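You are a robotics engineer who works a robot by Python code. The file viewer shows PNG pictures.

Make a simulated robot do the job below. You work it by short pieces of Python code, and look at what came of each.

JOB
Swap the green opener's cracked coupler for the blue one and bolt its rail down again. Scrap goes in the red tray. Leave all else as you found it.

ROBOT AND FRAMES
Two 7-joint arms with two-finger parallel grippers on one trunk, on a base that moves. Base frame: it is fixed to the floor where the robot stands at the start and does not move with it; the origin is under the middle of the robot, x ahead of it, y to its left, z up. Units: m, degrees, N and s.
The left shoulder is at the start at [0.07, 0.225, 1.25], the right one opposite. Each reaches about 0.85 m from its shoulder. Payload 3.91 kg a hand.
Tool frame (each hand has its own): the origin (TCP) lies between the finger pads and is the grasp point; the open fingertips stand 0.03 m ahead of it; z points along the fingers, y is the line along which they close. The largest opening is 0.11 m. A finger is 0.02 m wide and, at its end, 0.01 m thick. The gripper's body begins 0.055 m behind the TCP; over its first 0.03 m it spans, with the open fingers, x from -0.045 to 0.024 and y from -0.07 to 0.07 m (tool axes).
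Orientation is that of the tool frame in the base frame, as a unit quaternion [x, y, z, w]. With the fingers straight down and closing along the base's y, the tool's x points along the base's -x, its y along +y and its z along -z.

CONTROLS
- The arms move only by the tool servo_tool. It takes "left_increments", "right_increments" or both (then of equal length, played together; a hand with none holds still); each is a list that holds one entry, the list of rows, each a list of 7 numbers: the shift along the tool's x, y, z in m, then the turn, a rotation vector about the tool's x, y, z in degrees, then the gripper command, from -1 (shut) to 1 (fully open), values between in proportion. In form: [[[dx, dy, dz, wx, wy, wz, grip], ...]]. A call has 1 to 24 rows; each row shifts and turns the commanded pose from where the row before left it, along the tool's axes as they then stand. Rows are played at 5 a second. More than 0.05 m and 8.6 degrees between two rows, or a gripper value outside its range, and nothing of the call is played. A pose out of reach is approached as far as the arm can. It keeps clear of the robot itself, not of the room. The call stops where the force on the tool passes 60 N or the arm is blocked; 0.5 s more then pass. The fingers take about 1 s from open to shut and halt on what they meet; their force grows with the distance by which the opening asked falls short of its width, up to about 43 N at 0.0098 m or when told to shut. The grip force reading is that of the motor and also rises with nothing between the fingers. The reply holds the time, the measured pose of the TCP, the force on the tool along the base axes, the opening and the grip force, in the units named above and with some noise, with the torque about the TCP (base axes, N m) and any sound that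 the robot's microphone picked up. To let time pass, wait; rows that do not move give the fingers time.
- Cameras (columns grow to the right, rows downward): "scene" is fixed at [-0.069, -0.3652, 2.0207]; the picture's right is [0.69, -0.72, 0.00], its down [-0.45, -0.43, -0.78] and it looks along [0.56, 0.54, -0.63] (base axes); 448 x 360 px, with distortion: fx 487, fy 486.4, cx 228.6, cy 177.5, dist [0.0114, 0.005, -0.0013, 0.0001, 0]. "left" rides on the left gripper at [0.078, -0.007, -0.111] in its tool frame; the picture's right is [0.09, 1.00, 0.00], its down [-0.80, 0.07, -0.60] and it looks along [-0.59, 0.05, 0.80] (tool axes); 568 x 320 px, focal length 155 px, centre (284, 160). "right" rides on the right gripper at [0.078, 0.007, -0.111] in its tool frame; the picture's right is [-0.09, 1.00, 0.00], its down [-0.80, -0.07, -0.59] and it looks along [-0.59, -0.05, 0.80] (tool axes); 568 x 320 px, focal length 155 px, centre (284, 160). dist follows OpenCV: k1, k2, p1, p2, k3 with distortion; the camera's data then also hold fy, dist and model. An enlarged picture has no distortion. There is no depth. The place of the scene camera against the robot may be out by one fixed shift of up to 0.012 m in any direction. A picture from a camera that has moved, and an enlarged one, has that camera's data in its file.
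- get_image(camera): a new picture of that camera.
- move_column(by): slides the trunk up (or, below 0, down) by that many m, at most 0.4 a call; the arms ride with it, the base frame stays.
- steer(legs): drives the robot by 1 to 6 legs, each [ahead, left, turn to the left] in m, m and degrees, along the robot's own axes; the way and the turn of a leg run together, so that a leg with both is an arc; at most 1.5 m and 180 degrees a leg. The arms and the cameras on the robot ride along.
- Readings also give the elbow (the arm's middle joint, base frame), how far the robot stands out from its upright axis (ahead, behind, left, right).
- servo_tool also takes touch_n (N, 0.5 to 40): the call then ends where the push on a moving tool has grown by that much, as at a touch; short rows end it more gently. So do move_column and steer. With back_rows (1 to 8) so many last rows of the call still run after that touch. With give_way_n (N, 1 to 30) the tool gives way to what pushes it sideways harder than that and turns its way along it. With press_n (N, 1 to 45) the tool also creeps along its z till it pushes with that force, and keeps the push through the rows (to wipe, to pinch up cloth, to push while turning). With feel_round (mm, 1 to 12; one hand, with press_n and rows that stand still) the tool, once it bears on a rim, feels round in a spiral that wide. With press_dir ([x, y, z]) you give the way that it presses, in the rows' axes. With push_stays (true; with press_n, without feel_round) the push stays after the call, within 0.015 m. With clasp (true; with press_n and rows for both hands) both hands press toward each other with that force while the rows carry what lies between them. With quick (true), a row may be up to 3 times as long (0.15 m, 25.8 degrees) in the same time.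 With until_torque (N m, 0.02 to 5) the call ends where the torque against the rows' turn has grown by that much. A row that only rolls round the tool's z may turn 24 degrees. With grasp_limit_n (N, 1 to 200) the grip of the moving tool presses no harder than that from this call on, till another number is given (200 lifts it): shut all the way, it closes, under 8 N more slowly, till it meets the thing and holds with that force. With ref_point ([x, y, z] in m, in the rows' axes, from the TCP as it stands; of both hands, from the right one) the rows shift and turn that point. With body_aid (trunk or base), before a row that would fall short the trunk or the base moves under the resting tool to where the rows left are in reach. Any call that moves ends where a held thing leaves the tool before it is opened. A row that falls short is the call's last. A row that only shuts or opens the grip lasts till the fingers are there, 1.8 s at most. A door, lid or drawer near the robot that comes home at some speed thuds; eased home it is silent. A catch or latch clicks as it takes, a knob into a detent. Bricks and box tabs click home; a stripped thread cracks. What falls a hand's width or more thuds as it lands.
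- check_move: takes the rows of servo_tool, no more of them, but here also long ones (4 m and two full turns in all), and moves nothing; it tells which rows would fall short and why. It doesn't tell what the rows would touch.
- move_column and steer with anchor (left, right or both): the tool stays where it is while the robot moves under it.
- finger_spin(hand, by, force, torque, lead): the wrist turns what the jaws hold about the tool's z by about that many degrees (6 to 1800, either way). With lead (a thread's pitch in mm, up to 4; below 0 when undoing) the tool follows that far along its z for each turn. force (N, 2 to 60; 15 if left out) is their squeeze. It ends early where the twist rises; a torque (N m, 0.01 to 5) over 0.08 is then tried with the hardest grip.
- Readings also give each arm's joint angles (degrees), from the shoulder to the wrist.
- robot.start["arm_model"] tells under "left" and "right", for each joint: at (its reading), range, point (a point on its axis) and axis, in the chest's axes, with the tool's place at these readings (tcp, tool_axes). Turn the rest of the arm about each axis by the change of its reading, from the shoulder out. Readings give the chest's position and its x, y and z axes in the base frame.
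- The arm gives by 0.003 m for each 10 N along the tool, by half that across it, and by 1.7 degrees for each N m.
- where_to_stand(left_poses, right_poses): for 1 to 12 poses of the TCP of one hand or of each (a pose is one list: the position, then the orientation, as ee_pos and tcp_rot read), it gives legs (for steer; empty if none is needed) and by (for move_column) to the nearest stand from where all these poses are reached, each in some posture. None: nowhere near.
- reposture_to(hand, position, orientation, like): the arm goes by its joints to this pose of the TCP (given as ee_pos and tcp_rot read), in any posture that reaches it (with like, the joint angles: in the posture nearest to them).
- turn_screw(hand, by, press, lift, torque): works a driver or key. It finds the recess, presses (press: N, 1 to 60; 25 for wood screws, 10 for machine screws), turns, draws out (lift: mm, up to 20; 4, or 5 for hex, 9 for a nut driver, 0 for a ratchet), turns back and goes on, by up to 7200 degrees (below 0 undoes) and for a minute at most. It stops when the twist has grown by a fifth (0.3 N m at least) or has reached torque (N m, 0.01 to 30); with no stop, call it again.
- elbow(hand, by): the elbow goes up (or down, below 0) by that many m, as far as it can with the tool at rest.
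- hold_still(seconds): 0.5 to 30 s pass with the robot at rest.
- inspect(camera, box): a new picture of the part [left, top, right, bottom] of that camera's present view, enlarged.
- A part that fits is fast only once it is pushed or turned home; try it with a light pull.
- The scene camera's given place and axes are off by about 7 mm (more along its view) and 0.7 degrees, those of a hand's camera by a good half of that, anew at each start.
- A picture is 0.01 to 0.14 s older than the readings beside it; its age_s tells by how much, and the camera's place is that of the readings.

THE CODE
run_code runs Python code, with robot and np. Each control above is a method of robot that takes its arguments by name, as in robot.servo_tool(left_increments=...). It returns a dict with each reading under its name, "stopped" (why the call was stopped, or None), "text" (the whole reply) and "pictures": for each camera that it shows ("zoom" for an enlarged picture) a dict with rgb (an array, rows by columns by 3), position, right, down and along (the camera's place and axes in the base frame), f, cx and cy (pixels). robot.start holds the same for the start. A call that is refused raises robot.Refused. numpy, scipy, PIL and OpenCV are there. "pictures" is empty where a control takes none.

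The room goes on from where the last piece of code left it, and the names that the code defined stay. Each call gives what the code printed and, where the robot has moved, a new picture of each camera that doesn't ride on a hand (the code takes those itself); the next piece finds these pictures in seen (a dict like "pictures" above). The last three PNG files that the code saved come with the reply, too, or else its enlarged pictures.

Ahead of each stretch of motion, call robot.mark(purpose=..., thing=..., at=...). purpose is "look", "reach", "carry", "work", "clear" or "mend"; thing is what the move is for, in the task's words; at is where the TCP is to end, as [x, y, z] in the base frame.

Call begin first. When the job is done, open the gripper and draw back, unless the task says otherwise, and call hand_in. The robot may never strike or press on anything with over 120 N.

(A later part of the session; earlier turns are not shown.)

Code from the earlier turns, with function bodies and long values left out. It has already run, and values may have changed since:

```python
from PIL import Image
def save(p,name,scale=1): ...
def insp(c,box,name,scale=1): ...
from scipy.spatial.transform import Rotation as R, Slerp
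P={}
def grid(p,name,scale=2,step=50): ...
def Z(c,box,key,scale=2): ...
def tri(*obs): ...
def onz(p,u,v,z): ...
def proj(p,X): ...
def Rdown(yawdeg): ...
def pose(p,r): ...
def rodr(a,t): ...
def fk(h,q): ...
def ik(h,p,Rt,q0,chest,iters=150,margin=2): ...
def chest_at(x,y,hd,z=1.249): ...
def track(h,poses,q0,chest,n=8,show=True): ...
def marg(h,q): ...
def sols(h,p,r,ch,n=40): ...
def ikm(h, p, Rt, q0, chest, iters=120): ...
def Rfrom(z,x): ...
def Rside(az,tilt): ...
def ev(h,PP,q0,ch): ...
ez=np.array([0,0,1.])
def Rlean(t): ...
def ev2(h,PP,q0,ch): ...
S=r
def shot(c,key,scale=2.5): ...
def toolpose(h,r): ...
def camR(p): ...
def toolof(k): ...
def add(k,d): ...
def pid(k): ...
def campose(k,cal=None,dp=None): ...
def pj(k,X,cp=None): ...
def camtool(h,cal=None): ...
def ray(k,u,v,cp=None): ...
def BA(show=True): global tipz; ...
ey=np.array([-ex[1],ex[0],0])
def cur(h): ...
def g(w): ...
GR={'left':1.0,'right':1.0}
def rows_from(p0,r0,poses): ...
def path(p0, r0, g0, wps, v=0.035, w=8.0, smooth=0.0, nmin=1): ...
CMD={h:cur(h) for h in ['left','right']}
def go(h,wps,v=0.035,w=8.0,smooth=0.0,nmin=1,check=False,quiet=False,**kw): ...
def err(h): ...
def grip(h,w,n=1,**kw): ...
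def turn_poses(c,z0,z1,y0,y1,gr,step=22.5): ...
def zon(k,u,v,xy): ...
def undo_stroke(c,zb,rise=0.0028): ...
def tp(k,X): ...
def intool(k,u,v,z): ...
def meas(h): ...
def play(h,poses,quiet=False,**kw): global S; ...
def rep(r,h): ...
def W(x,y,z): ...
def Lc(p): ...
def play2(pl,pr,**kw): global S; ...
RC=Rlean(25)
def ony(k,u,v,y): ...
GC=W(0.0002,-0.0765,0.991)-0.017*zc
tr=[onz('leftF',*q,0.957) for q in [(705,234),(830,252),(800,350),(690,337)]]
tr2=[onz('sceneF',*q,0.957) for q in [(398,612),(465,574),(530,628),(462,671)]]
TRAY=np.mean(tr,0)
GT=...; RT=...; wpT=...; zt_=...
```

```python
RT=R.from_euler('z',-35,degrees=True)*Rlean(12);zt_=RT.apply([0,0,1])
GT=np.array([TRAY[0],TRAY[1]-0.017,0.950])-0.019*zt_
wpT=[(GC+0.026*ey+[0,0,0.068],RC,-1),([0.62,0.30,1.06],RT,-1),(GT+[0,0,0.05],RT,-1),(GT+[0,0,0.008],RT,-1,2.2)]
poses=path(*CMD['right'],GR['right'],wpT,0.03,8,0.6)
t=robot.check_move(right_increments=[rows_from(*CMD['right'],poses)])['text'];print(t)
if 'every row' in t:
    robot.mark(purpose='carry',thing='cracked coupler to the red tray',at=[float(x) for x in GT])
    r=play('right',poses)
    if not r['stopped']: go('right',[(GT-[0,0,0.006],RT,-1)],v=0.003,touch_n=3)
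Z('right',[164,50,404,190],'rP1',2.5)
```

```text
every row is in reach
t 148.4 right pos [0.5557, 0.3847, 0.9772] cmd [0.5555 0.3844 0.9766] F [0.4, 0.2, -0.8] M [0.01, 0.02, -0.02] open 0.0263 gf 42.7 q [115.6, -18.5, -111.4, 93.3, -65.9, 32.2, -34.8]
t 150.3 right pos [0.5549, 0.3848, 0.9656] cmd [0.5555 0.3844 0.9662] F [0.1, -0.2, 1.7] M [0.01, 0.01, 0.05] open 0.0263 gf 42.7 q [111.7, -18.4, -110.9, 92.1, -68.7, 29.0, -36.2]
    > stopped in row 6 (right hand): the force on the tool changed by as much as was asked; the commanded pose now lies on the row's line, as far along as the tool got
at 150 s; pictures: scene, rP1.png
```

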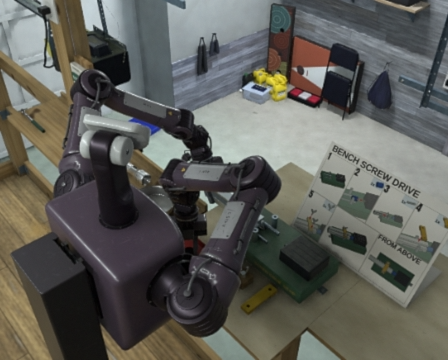

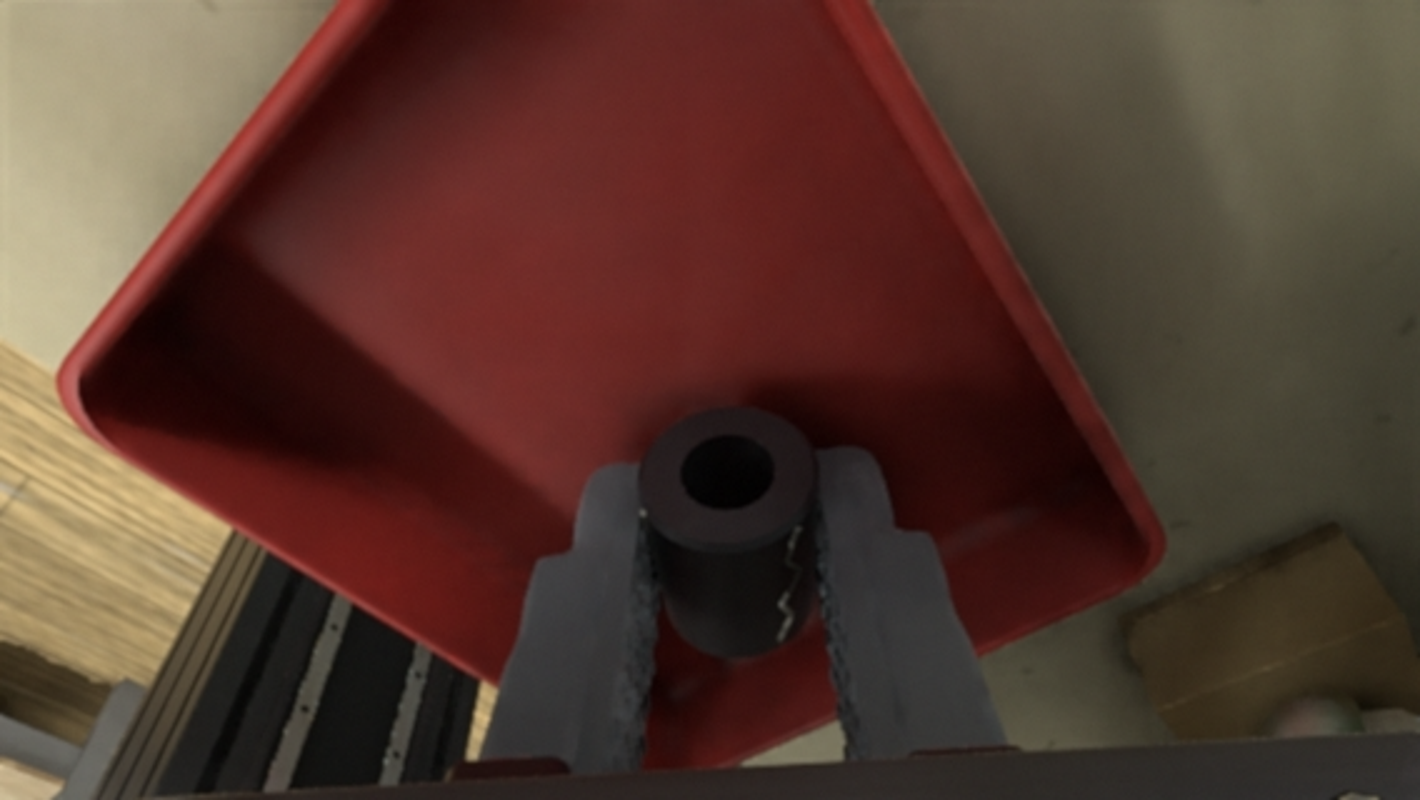

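```python
print(tri(('lb',401,378),('rb',490,392),('rA',62,201)))
print(onz('rb',490,392,0.9615),onz('rA',62,201,0.9615),onz('lb',401,378,0.9615))
BT=tri(('lb',401,378),('rb',490,392),('rA',62,201))[0];BT=onz('rb',490,392,0.9615)
ct_old=RC.inv().apply(W(0,-0.0615,0.989)-(GC+[0,-0.0003,0.0007]));print(ct_old,tp('rN1',ct_old))
up_t=RC.inv().apply(ey);dn_t=RC.inv().apply(-ez)
ct=ct_old*[1,0,1]-0.002*dn_t
p0=CMD['right'][0].copy()
for az in [-30,-45,-60]:
    RB=Rside(az,25);zb=RB.apply([0,0,1]);GB=BT-RB.apply(ct)
    sl=Slerp([0,1],R.concatenate([RT,RB]))
    wpB=[(p0+[0,0,0.05],RT,g(0.04),2),([0.61,0.27,1.065],sl(0.15),g(0.045)),([0.66,0.03,1.085],sl(0.5),g(0.05)),([0.62,-0.19,1.05],sl(0.85),g(0.055)),(GB-0.055*zb,RB,g(0.055))]
    print(az,GB.round(3),end=' ');go('right',wpB,v=0.04,smooth=1,check=True)
    track('right',[('w',a[0],a[1]) for a in wpB]+[('g',GB,RB)],S['right_joint angles'],(np.array(S['chest position']),np.array(S['chest axes']).T))
```

```text
(array([ 0.6409, -0.3246,  0.963 ]), [0.0015, 0.0016, 0.0016])
[ 0.6431 -0.3277  0.9615] [ 0.6394 -0.326   0.9615] [ 0.6425 -0.3254  0.9615]
[ 0.01500692 -0.00022093  0.01298128] [684.1 304. ]
-30 [ 0.629 -0.32   0.953] 22 every row is in reach
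w          [ 117  -17 -106   92  -72   34  -38] err 0.0001 max 0.0001 [0.56 0.15 1.37]
w          [ 124    8 -107  111  -74   25  -33] err 0.0000 max 0.0000 [0.55 0.03 1.41]
w          [ 135   56 -122  136  -76   -9  -33] err 0.0000 max 0.0000 [ 0.41 -0.19  1.37]
w          [ 134  135 -126  137  -50  -41  -97] err 0.0001 max 0.0001 [ 0.14 -0.15  1.1 ]
w          [ 125  145 -136  121  -10  -24 -120] err 0.0000 max 0.0001 [ 0.09 -0.11  1.1 ]
g          [ 134  138 -144  110   -7  -23 -120] err 0.0001 max 0.0001 [ 0.14 -0.14  1.09]
-45 [ 0.632 -0.316  0.953] 22 every row is in reach
w          [ 117  -17 -106   92  -72   34  -38] err 0.0001 max 0.0001 [0.56 0.15 1.37]
w          [ 124    6 -107  111  -75   25  -31] err 0.0000 max 0.0000 [0.55 0.03 1.41]
w          [ 135   48 -123  134  -80   -9  -21] err 0.0000 max 0.0000 [ 0.44 -0.16  1.39]
w          [ 135  125 -132  138  -53  -58  -78] err 0.0002 max 0.0002 [ 0.17 -0.18  1.13]
w          [ 111  123 -145  124   19  -47 -108] err 0.0000 max 0.0001 [ 0.14 -0.18  1.18]
g          [ 108  109 -145  113   17  -45  -92] err 0.0002 max 0.0002 [ 0.2  -0.22  1.21]
-60 [ 0.635 -0.314  0.953] 21 right hand would fall short: row 16, 17, 18, 19, 20 (row 16: joint 3, 5 at its end (1 is at the shoulder); short by 0.034 m and 7.0 degrees; another posture of the arm reaches the last pose; with body_aid the robot looks for a place from which the rows are in reach)
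w          [ 117  -17 -106   92  -72   34  -38] err 0.0001 max 0.0001 [0.56 0.15 1.37]
w          [ 124    5 -107  110  -77   26  -29] err 0.0000 max 0.0000 [0.55 0.04 1.41]
w          [ 135   39 -125  132  -82   -6  -10] err 0.0000 max 0.0000 [ 0.46 -0.13  1.42]
w          [ 141   98 -145  134  -82  -64  -22] err 0.0087 max 0.0200 [ 0.27 -0.23  1.22]
w          [  69   99 -107  123    2  -73  -63] err 0.0001 max 0.0034 [ 0.25 -0.23  1.26]
g          [  70   95 -108  112   -1  -67  -60] err 0.0001 max 0.0001 [ 0.27 -0.24  1.25]
at 150 s; pictures: scene
```

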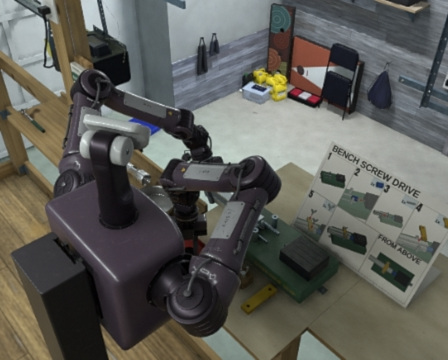

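```python
BT=np.array([0.6418,-0.3263,0.9615])
GP=GC+0.03*ey
def trip(az):
    RB=Rside(az,25);zb=RB.apply([0,0,1]);GB=BT-RB.apply(ct)
    sl=Slerp([0,1],R.concatenate([RT,RB]));s2=Slerp([0,1],R.concatenate([RB,RC]))
    out=[(p0+[0,0,0.05],RT,g(0.04),2),(np.array([0.61,0.28,1.07]),sl(0.12),g(0.045)),(np.array([0.69,0.03,1.09]),sl(0.45),g(0.05)),(np.array([0.66,-0.20,1.05]),sl(0.8),g(0.055)),(GB-0.055*zb,RB,g(0.055))]
    back=[(GB+[0,0,0.05],RB,-1,2),(np.array([0.69,-0.18,1.08]),s2(0.25),-1),(np.array([0.73,0.04,1.10]),s2(0.62),-1),(GP+[0,0,0.075],RC,-1),(GP,RC,-1,3)]
    return RB,zb,GB,out,back
for az in [0,-15,-30,-45]:
    RB,zb,GB,out,back=trip(az)
    ps=[a[:3] for a in out+[(GB,RB,0)]+back]
    print(az,robot.check_move(right_increments=[rows_from(*CMD['right'],ps)])['text'],np.degrees((RT.inv()*RB).magnitude()),np.degrees((RC.inv()*RB).magnitude()))
    if az in(-15,-30):track('right',[('w',a[0],a[1]) for a in ps],S['right_joint angles'],(np.array(S['chest position']),np.array(S['chest axes']).T))
```

```text
0 every row is in reach 90.11924031294788 117.7181026334588
-15 every row is in reach 97.95574800717029 126.54147319560428
w          [ 117  -17 -106   92  -72   34  -38] err 0.0001 max 0.0001 [0.56 0.15 1.37]
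w          [ 124    6 -106  109  -74   28  -38] err 0.0000 max 0.0000 [0.55 0.03 1.41]
w          [ 133   58 -122  127  -71   -2  -52] err 0.0000 max 0.0000 [ 0.41 -0.19  1.36]
w          [ 136  123 -126  124  -54  -23 -102] err 0.0000 max 0.0000 [ 0.18 -0.19  1.14]
w          [ 125  145 -127  113  -26   -3 -124] err 0.0000 max 0.0000 [ 0.1  -0.11  1.1 ]
w          [ 134  138 -137  104  -22   -5 -124] err 0.0001 max 0.0001 [ 0.14 -0.14  1.09]
w          [ 132  137 -128  109  -28   -8 -119] err 0.0001 max 0.0001 [ 0.13 -0.14  1.1 ]
w          [ 131  108 -121  122  -57  -20 -100] err 0.0000 max 0.0000 [ 0.22 -0.22  1.19]
w          [ 128   45 -118  114  -77    2  -80] err 0.0000 max 0.0000 [ 0.46 -0.15  1.38]
w          [ 126  -16 -134   71  -82   45 -114] err 0.0000 max 0.0000 [0.54 0.14 1.41]
w          [ 117  -16 -136   71  -77   38 -107] err 0.0001 max 0.0001 [0.56 0.14 1.37]
-30 every row is in reach 106.96049026135414 135.98728074421206
w          [ 117  -17 -106   92  -72   34  -38] err 0.0001 max 0.0001 [0.56 0.15 1.37]
w          [ 124    5 -106  108  -75   28  -36] err 0.0000 max 0.0000 [0.55 0.04 1.41]
w          [ 134   53 -123  127  -74   -4  -42] err 0.0000 max 0.0000 [ 0.43 -0.17  1.38]
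w          [ 137  120 -130  128  -53  -38  -90] err 0.0001 max 0.0001 [ 0.19 -0.2   1.14]
w          [ 124  145 -136  121   -9  -23 -120] err 0.0000 max 0.0002 [ 0.09 -0.11  1.11]
w          [ 133  137 -144  111   -7  -23 -120] err 0.0001 max 0.0001 [ 0.14 -0.14  1.09]
w          [ 131  137 -135  116  -16  -27 -114] err 0.0001 max 0.0001 [ 0.13 -0.14  1.1 ]
w          [ 136  105 -128  126  -60  -34  -87] err 0.0000 max 0.0000 [ 0.24 -0.23  1.2 ]
w          [ 131   40 -122  114  -77    1  -71] err 0.0000 max 0.0000 [ 0.47 -0.13  1.4 ]
w          [ 126  -16 -134   71  -82   45 -114] err 0.0000 max 0.0000 [0.54 0.14 1.41]
w          [ 117  -16 -136   71  -77   38 -107] err 0.0001 max 0.0001 [0.56 0.14 1.37]
-45 every row is in reach 116.84289126337946 145.8968503947298
at 150 s; pictures: scene
```

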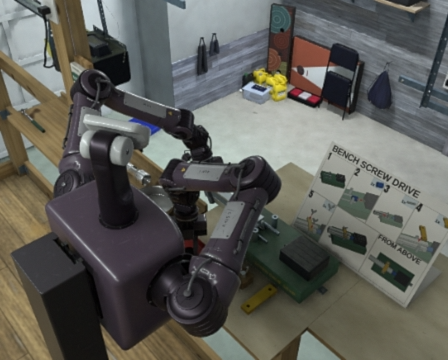

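```python
RB,zb,GB,out,back=trip(-12)
robot.mark(purpose='clear',thing='cracked coupler in the red tray',at=[float(x) for x in p0+[0,0,0.05]])
grip('right',0.04)
poses=path(*CMD['right'],GR['right'],out,0.04,8,1.0)
t=robot.check_move(right_increments=[rows_from(*CMD['right'],poses)])['text'];print(len(poses),t)
if 'every row' in t:
    robot.mark(purpose='reach',thing='blue coupler',at=[float(x) for x in GB])
    r=play('right',poses);print(r['right_elbow'])
```

```text
t 151.1 right pos [0.5546, 0.3845, 0.9659] cmd [0.5555 0.3844 0.9662] F [0.0, 0.0, -0.2] M [0.0, -0.03, 0.02] open 0.0405 gf 0.0 q [111.7, -18.4, -110.9, 92.1, -68.7, 29.1, -36.2]
    > right_mean force: [-0.02, -0.06, 0.02]
23 every row is in reach
t 156.7 right pos [0.575, -0.3122, 0.9734] cmd [ 0.5773 -0.3126  0.9766] F [-0.1, 0.0, 0.1] M [0.04, 0.04, 0.03] open 0.0533 gf 0.0 q [108.6, 135.7, -127.0, 112.0, -10.8, 3.5, -114.9]
[0.0915, -0.1467, 1.174]
at 157 s; pictures: scene
```

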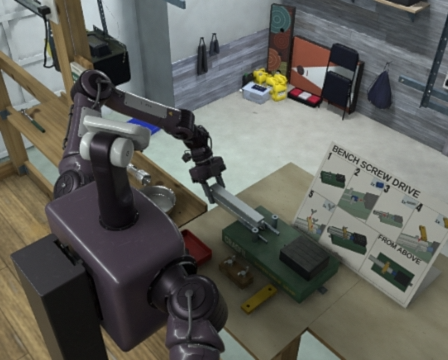

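```python
err('right');shot('right','rQ')
Z('right',[224,85,354,165],'rQ1',2.5);Z('scene',[150,215,230,285],'sQ',2)
print(pj('rQ1',BT),pj('rQ1',BT-[0,0,0.035]))
```

```text
at [ 0.5757 -0.3119  0.9729] minus cmd (mm) [-1.6  0.7 -3.7] rot [ 0.04 -0.28 -0.24]
[685.98453056 228.72858119] [704.19913507 432.35813474]
at 157 s; pictures: rQ.png, rQ1.png, sQ.png
```

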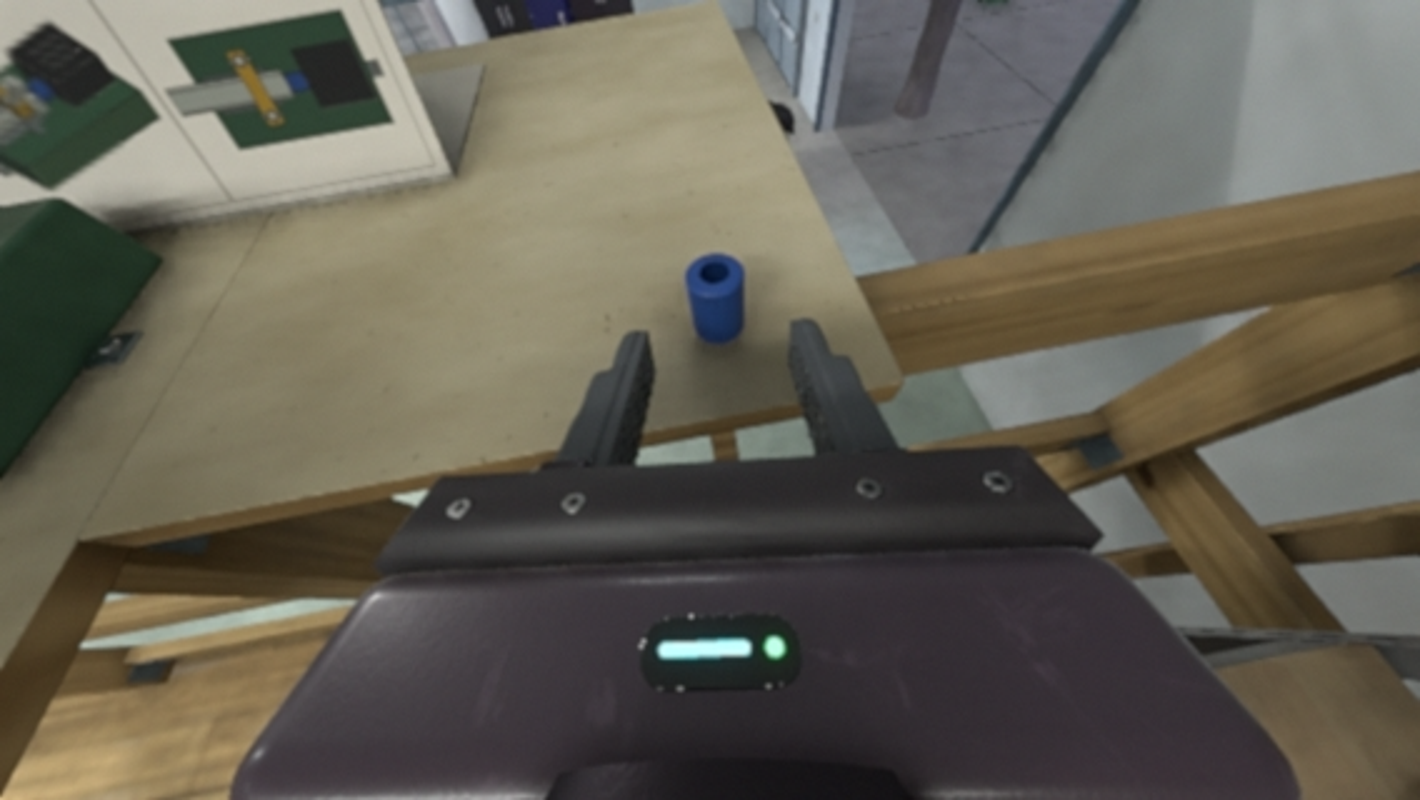

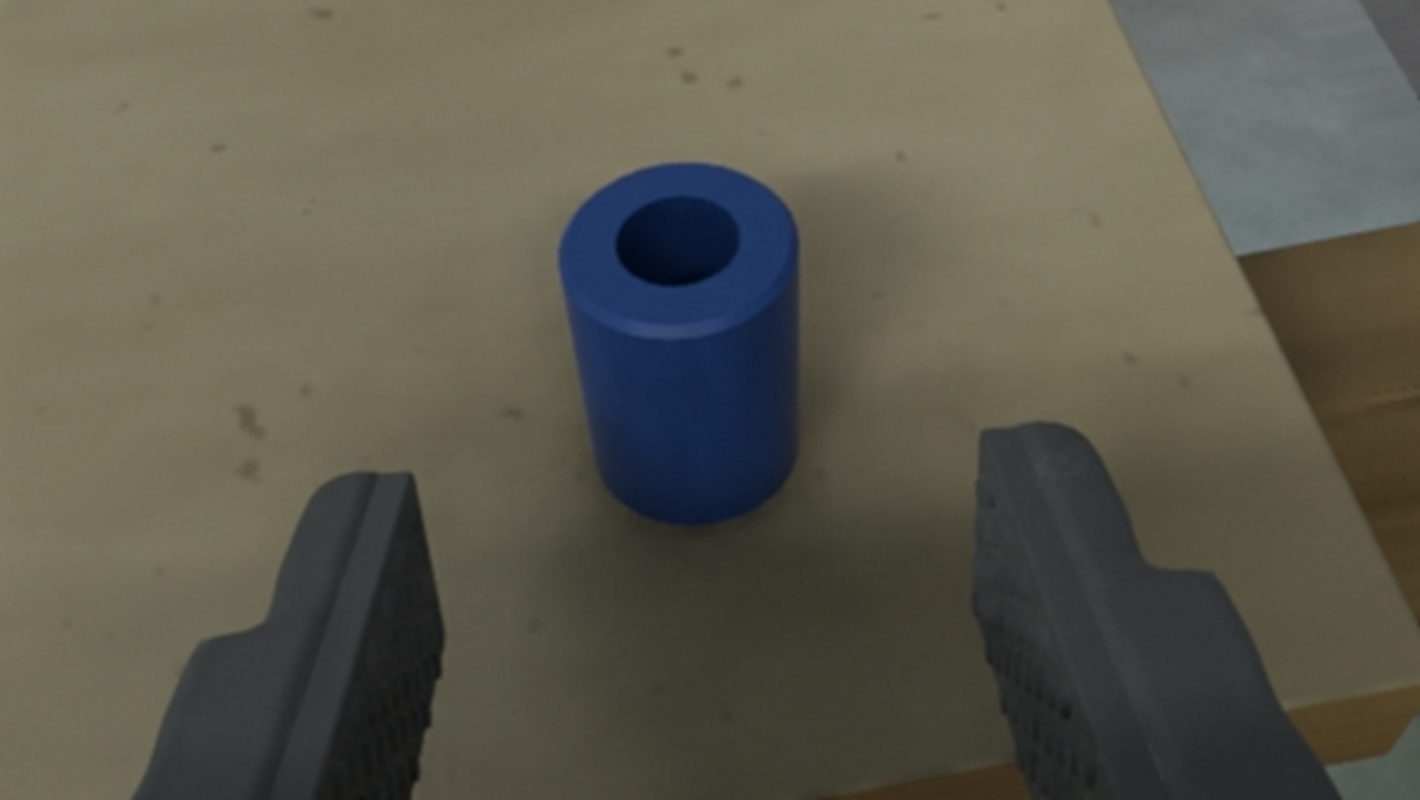

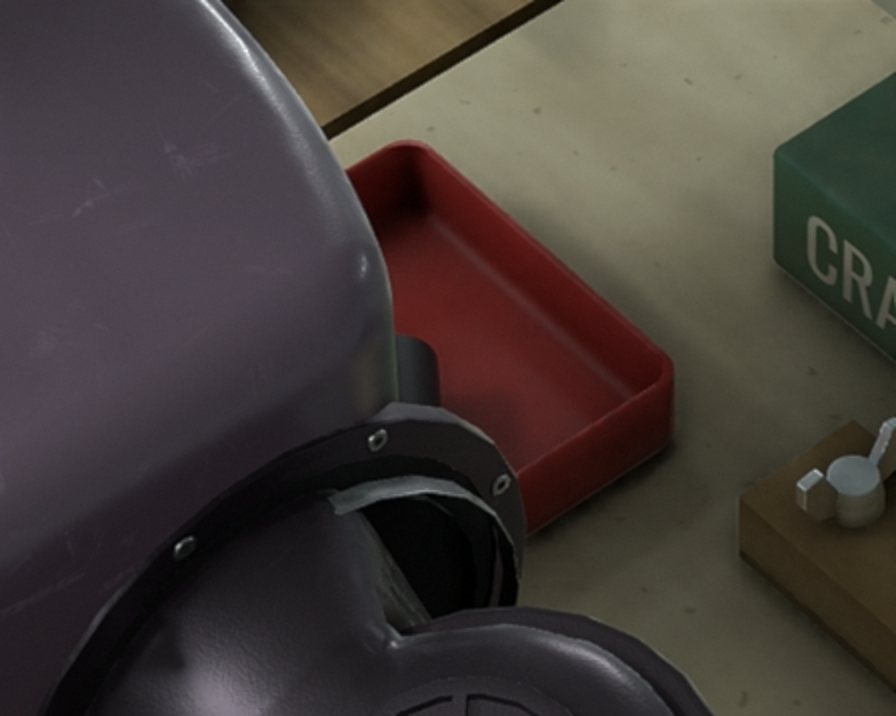

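```python
print(tri(('rQ1',678,241),('rb',490,392),('rA',62,201),('lb',401,378)),tri(('rQ1',678,241),('rA',62,201)))
for z in [0.959,0.961,0.963]:
    a=onz('rQ1',559,260,z-0.001);b=onz('rQ1',799,240,z-0.001);c=onz('rQ1',678,241,z)
    d=np.array([np.cos(np.radians(-12)),np.sin(np.radians(-12)),0])
    print(z,c,np.linalg.norm(a-b),'bottom',zon('rQ1',696,523,c-d*np.linalg.norm(a-b)/2))
print('old')
for y in [-0.0605,-0.0615,-0.0625]:
    print(ony('rN1',689,316,y),ony('rN1',873,315,y-0.001)-ony('rN1',508,345,y-0.001),ony('rM1',735,300,y),ony('rM1',836,297,y-0.001)-ony('rM1',634,318,y-0.001))
print(Lc(tri(('rN1',689,316),('rM1',735,300))[0]))
```

```text
(array([ 0.6408, -0.3251,  0.9624]), [0.001, 0.0018, 0.0014, 0.0015]) (array([ 0.6394, -0.3248,  0.9623]), [0.0, 0.0])
0.959 [ 0.6429 -0.3254  0.959 ] 0.0276159374275073 bottom [ 0.6295 -0.3219  0.9242]
0.961 [ 0.6408 -0.3251  0.961 ] 0.027127292529849002 bottom [ 0.6277 -0.3215  0.9267]
0.963 [ 0.6387 -0.3247  0.963 ] 0.026812870044066534 bottom [ 0.6257 -0.3212  0.9293]
old
[-0.0004 -0.0605  0.9917] [ 0.0273  0.     -0.0002] [ 0.0004 -0.0605  0.9897] [ 0.0267  0.     -0.0003]
[-0.0004 -0.0615  0.9909] [ 0.0275  0.     -0.0002] [ 0.0004 -0.0615  0.9883] [ 0.027   0.     -0.0004]
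[-0.0005 -0.0625  0.9902] [ 0.0278  0.     -0.0002] [ 0.0004 -0.0625  0.987 ] [ 0.0272  0.     -0.0003]
[ 0.0001 -0.0567  0.9948]
at 157 s; pictures: none, as the robot has not moved
```

```python
BT=np.array([0.6398,-0.3249,0.962])
def face_tool(k,u,v,wpx):
    o,Rc=camtool('right');p=P[k];s=p['scale'];depth=0.027*p['f']*s/wpx-0.0007
    return o+Rc@(np.array([(u/s-p['cx'])/p['f'],(v/s-p['cy'])/p['f'],1])*depth)
ct_old=face_tool('rN1',689,316,366);print(ct_old)
cb=face_tool('rQ1',678,241,240.5);print(cb,toolof('rQ1')[0]+toolof('rQ1')[1].apply(cb))
ct=ct_old*[1,0,1]-0.001*dn_t
GB=CMD['right'][0]+(BT-RB.apply(ct)-toolof('rQ1')[0]);print(GB)
print('lowest finger corner z',(BT-RB.apply(ct)+RB.apply([-0.01,0,0.027]))[2],'body',(BT-RB.apply(ct)+RB.apply([-0.045,0,-0.055])))
r=go('right',[(GB,RB,g(0.044))],v=0.015)
Z('right',[234,105,344,175],'rR0',2.5)
```

```text
[0.01587249 0.00018632 0.00922031]
[ 0.01729731 -0.00083582  0.06424594] [ 0.63999005 -0.32493208  0.96173839]
[ 0.62761783 -0.32270525  0.95522825]
lowest finger corner z 0.9310375377580848 body [ 0.558683   -0.30765805  0.93397146]
t 158.2 right pos [0.6261, -0.3228, 0.9513] cmd [ 0.6276 -0.3227  0.9552] F [0.6, -1.0, 0.8] M [0.01, 0.03, 0.01] open 0.0453 gf 0.1 q [117.0, 126.4, -136.1, 104.2, -7.6, 1.0, -113.4]
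at 158 s; pictures: scene, rR0.png
```

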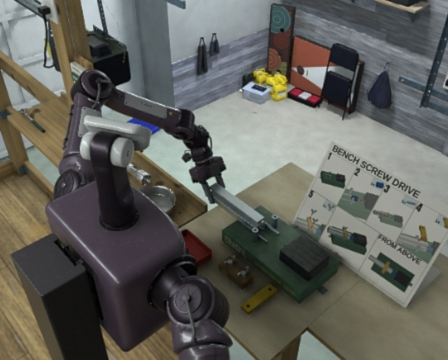

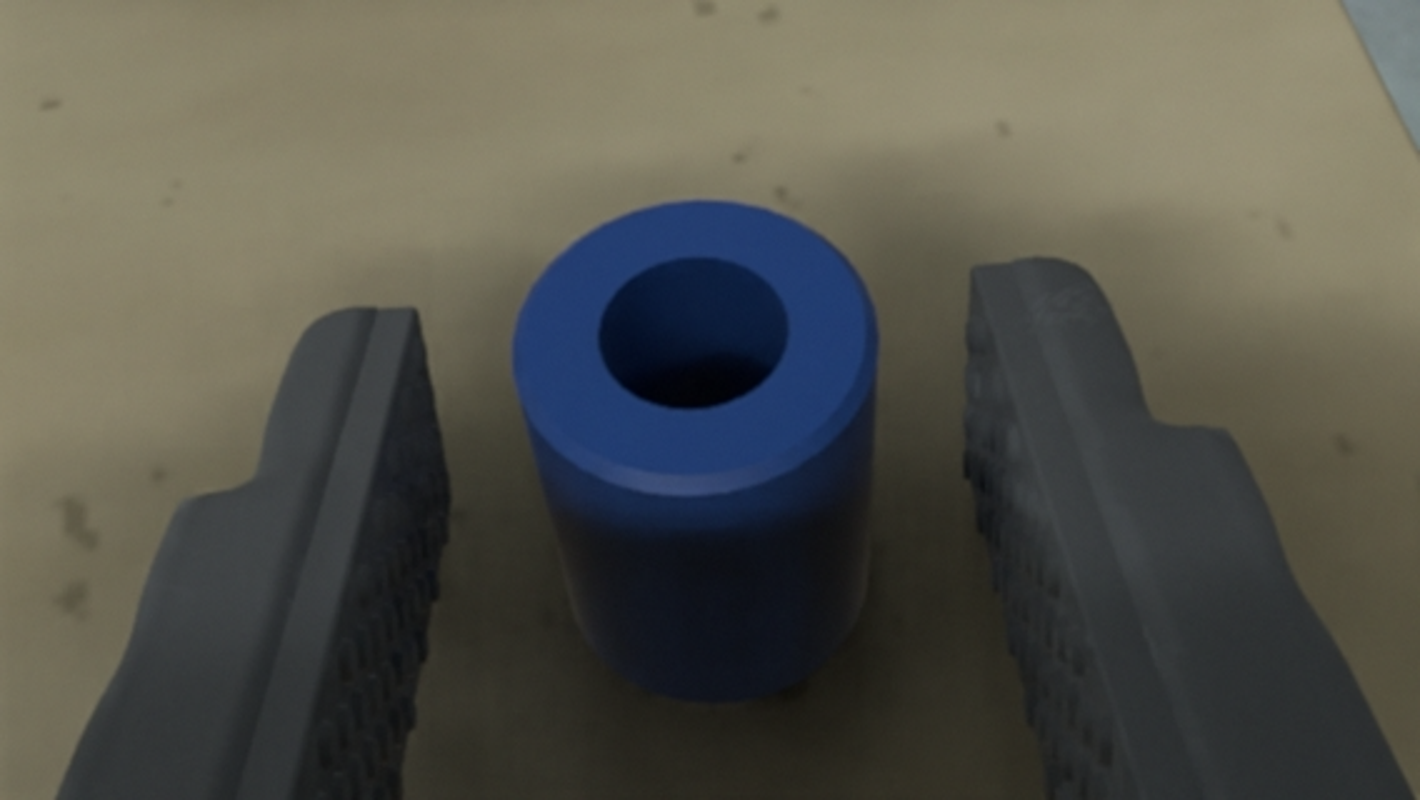

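```python
r=grip('right',0,1)
s2=Slerp([0,1],R.concatenate([RB,RC]));GP=GC+0.027*ey
back=[(GB+[0,0,0.05],RB,-1,2),(np.array([0.69,-0.18,1.08]),s2(0.25),-1),(np.array([0.73,0.04,1.10]),s2(0.65),-1),(GP+[0,0,0.075],RC,-1),(GP+[0,0,0.03],RC,-1,2)]
poses=path(*CMD['right'],GR['right'],back,0.04,8,0.8)
t=robot.check_move(right_increments=[rows_from(*CMD['right'],poses[:24])])['text'];print(len(poses),t)
if 'every row' in t and 0.024<r['right_opening']<0.028:
    robot.mark(purpose='carry',thing='blue coupler to the motor shaft',at=[float(x) for x in GP])
    r=play('right',poses);print(r['right_elbow'])
```

```text
t 159.1 right pos [0.6265, -0.3235, 0.9527] cmd [ 0.6276 -0.3227  0.9552] F [-0.3, 0.8, 0.0] M [0.02, 0.02, 0.02] open 0.0262 gf 43.1 q [116.9, 126.1, -135.9, 104.1, -7.9, 0.9, -113.1]
    > right_mean force: [-0.33, 0.19, -0.22]
22 every row is in reach
t 164.6 right pos [0.7444, 0.2151, 1.036] cmd [0.7465 0.2156 1.0364] F [0.1, -0.1, -0.8] M [0.02, 0.01, 0.01] open 0.0262 gf 42.8 q [123.6, -14.8, -135.5, 75.7, -74.9, 40.6, -105.9]
[0.5489, 0.1331, 1.3953]
at 165 s; pictures: scene
```

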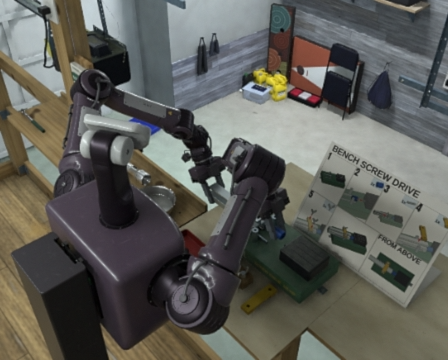

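```python
err('right')
Z('right',[234,105,344,175],'rR1',2.5);Z('right',[184,60,384,185],'rR2',2.5);Z('scene',[240,212,300,262],'sR',3)
```

```text
at [0.7464 0.2153 1.0345] minus cmd (mm) [-0.2 -0.3 -1.9] rot [ 0.39 -0.58  0.04]
at 165 s; pictures: rR1.png, rR2.png, sR.png
```

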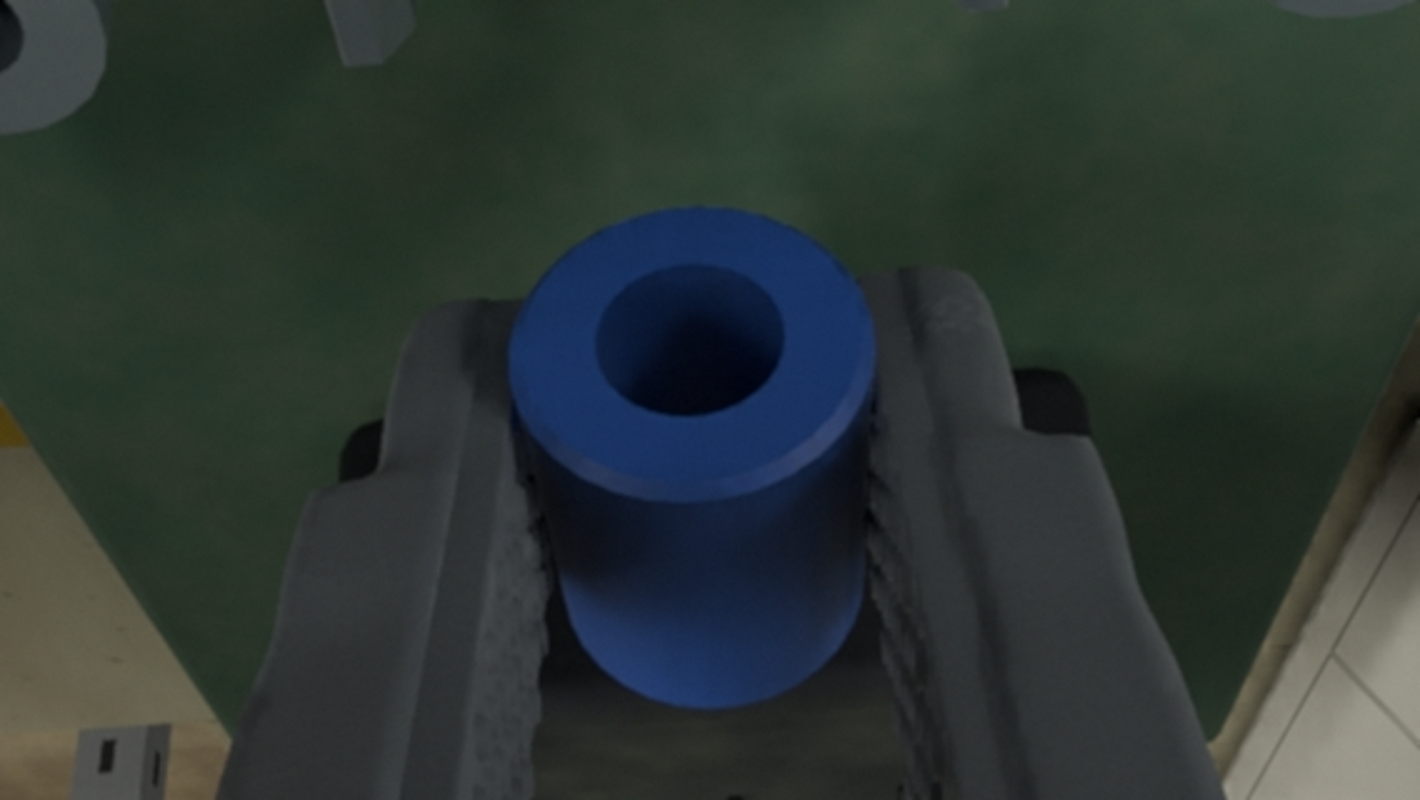

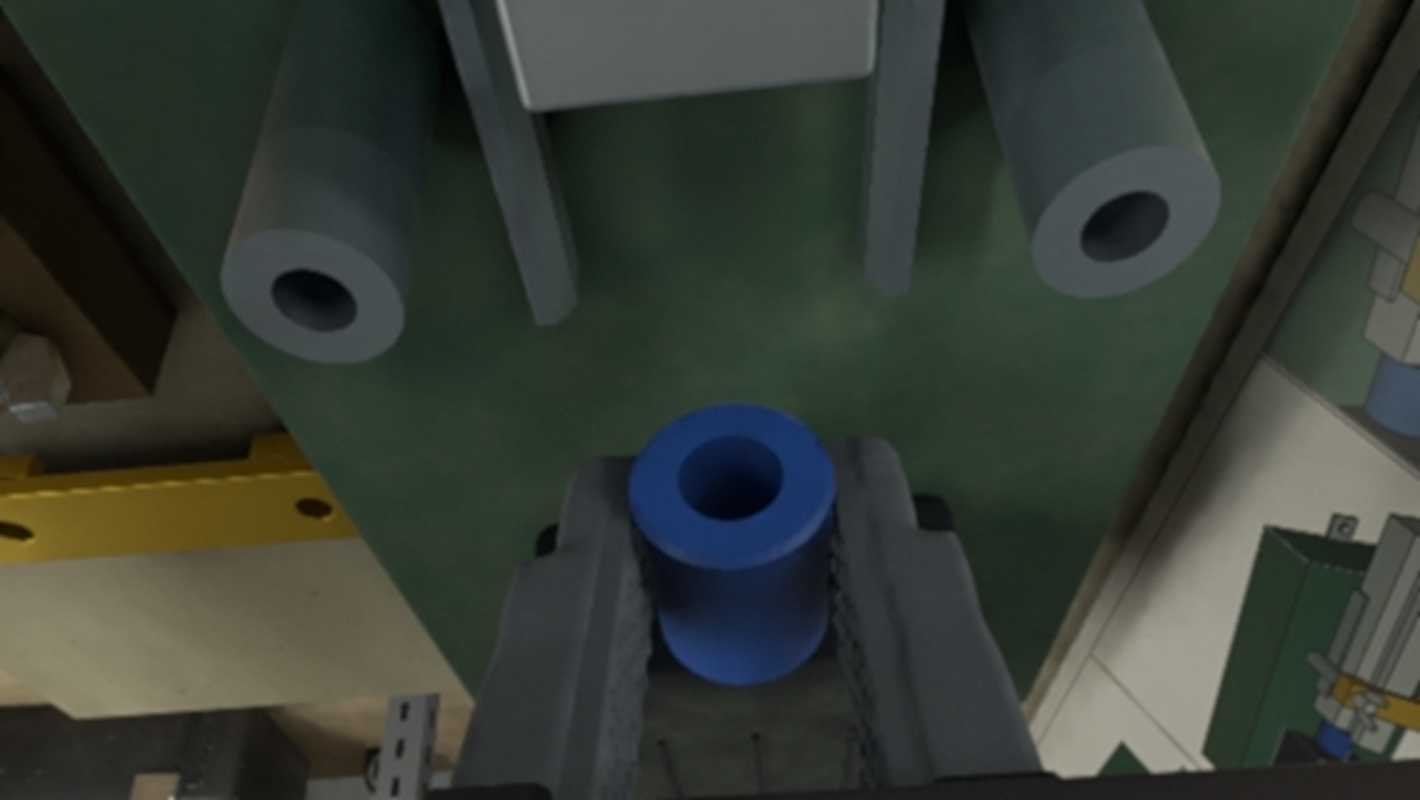

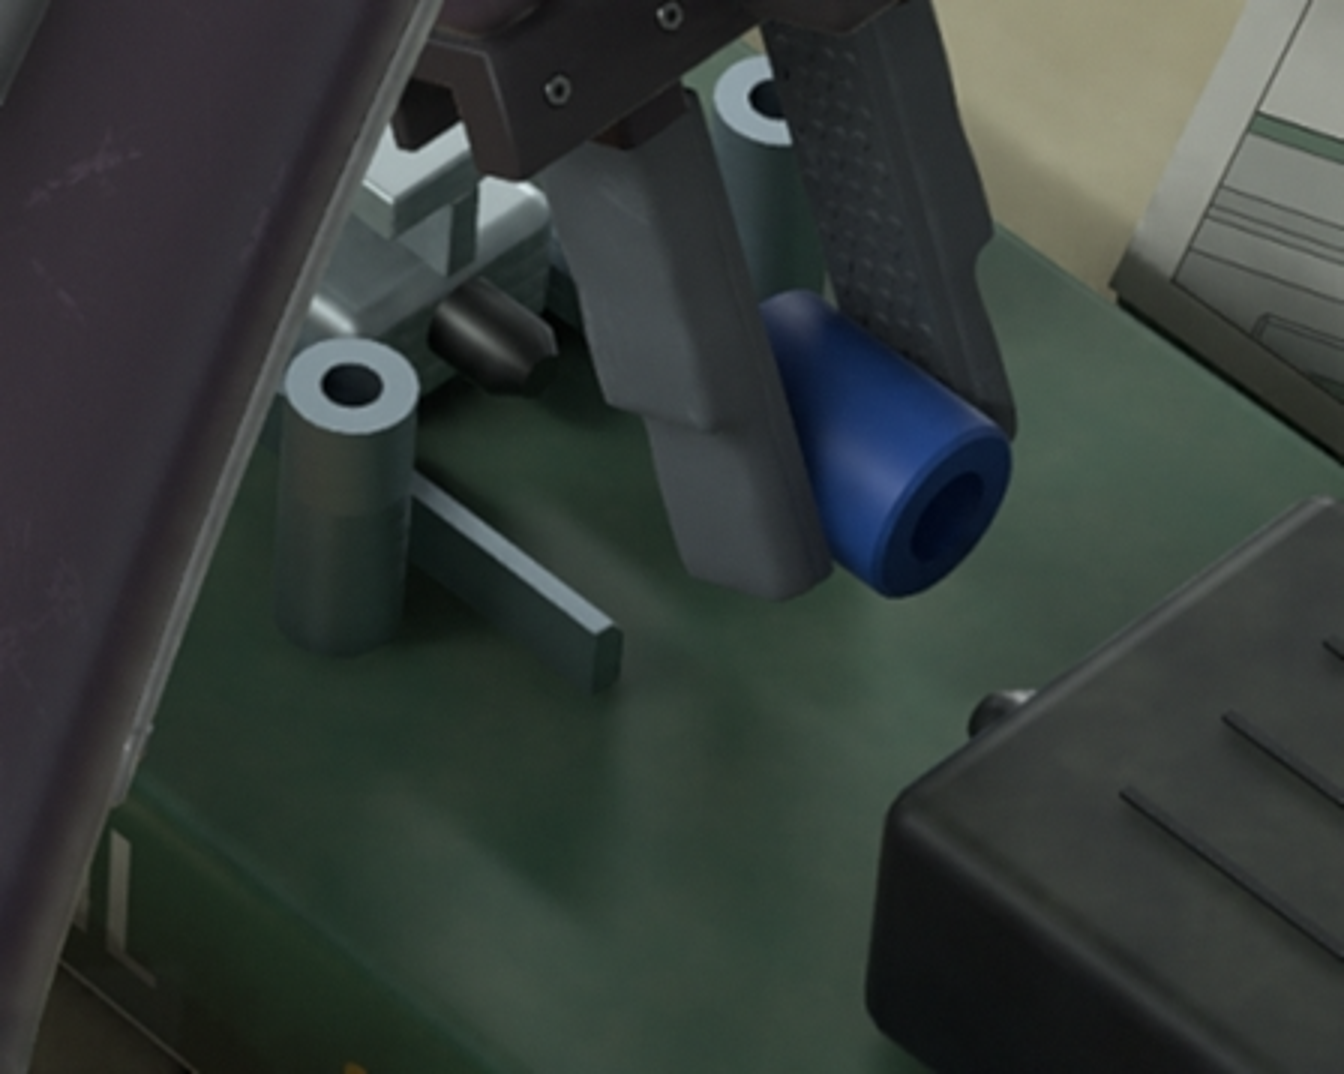

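```python
CMD['right']=(CMD['right'][0]+[-0.0005,0,-0.0016],R.from_rotvec(np.radians([0.3,-0.55,0.2]))*CMD['right'][1])
GN=GC+[0,0,-0.00155]+0.0008*ey
r=go('right',[(GN+0.026*ey,RC,-1)],v=0.012)
```

```text
t 165.8 right pos [0.7468, 0.2143, 1.0069] cmd [0.7465 0.2154 1.0049] F [1.0, -1.0, 0.8] M [-0.03, -0.06, 0.01] open 0.0262 gf 42.5 q [119.6, -15.8, -137.1, 74.0, -73.5, 39.1, -105.0]
at 166 s; pictures: scene
```

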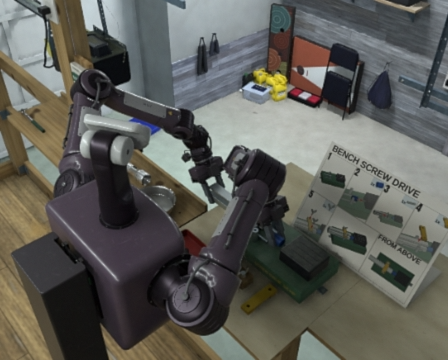

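```python
err('right')
Z('right',[234,105,344,185],'rS1',2.5);Z('scene',[245,222,295,262],'sS',3)
a=np.array(Image.open('sO.png')).astype(float);b=np.array(Image.open('sS.png')).astype(float)
Image.fromarray(np.clip(np.stack([a[...,1],b[...,1],b[...,1]],-1)*2,0,255).astype(np.uint8)[200:800,550:1250]).resize((1400,1200),Image.BICUBIC).save('cmp.png')
```

```text
at [0.7483 0.2149 1.0056] minus cmd (mm) [ 1.8 -0.5  0.7] rot [0.13 0.21 0.02]
at 166 s; pictures: rS1.png, sS.png, cmp.png
```

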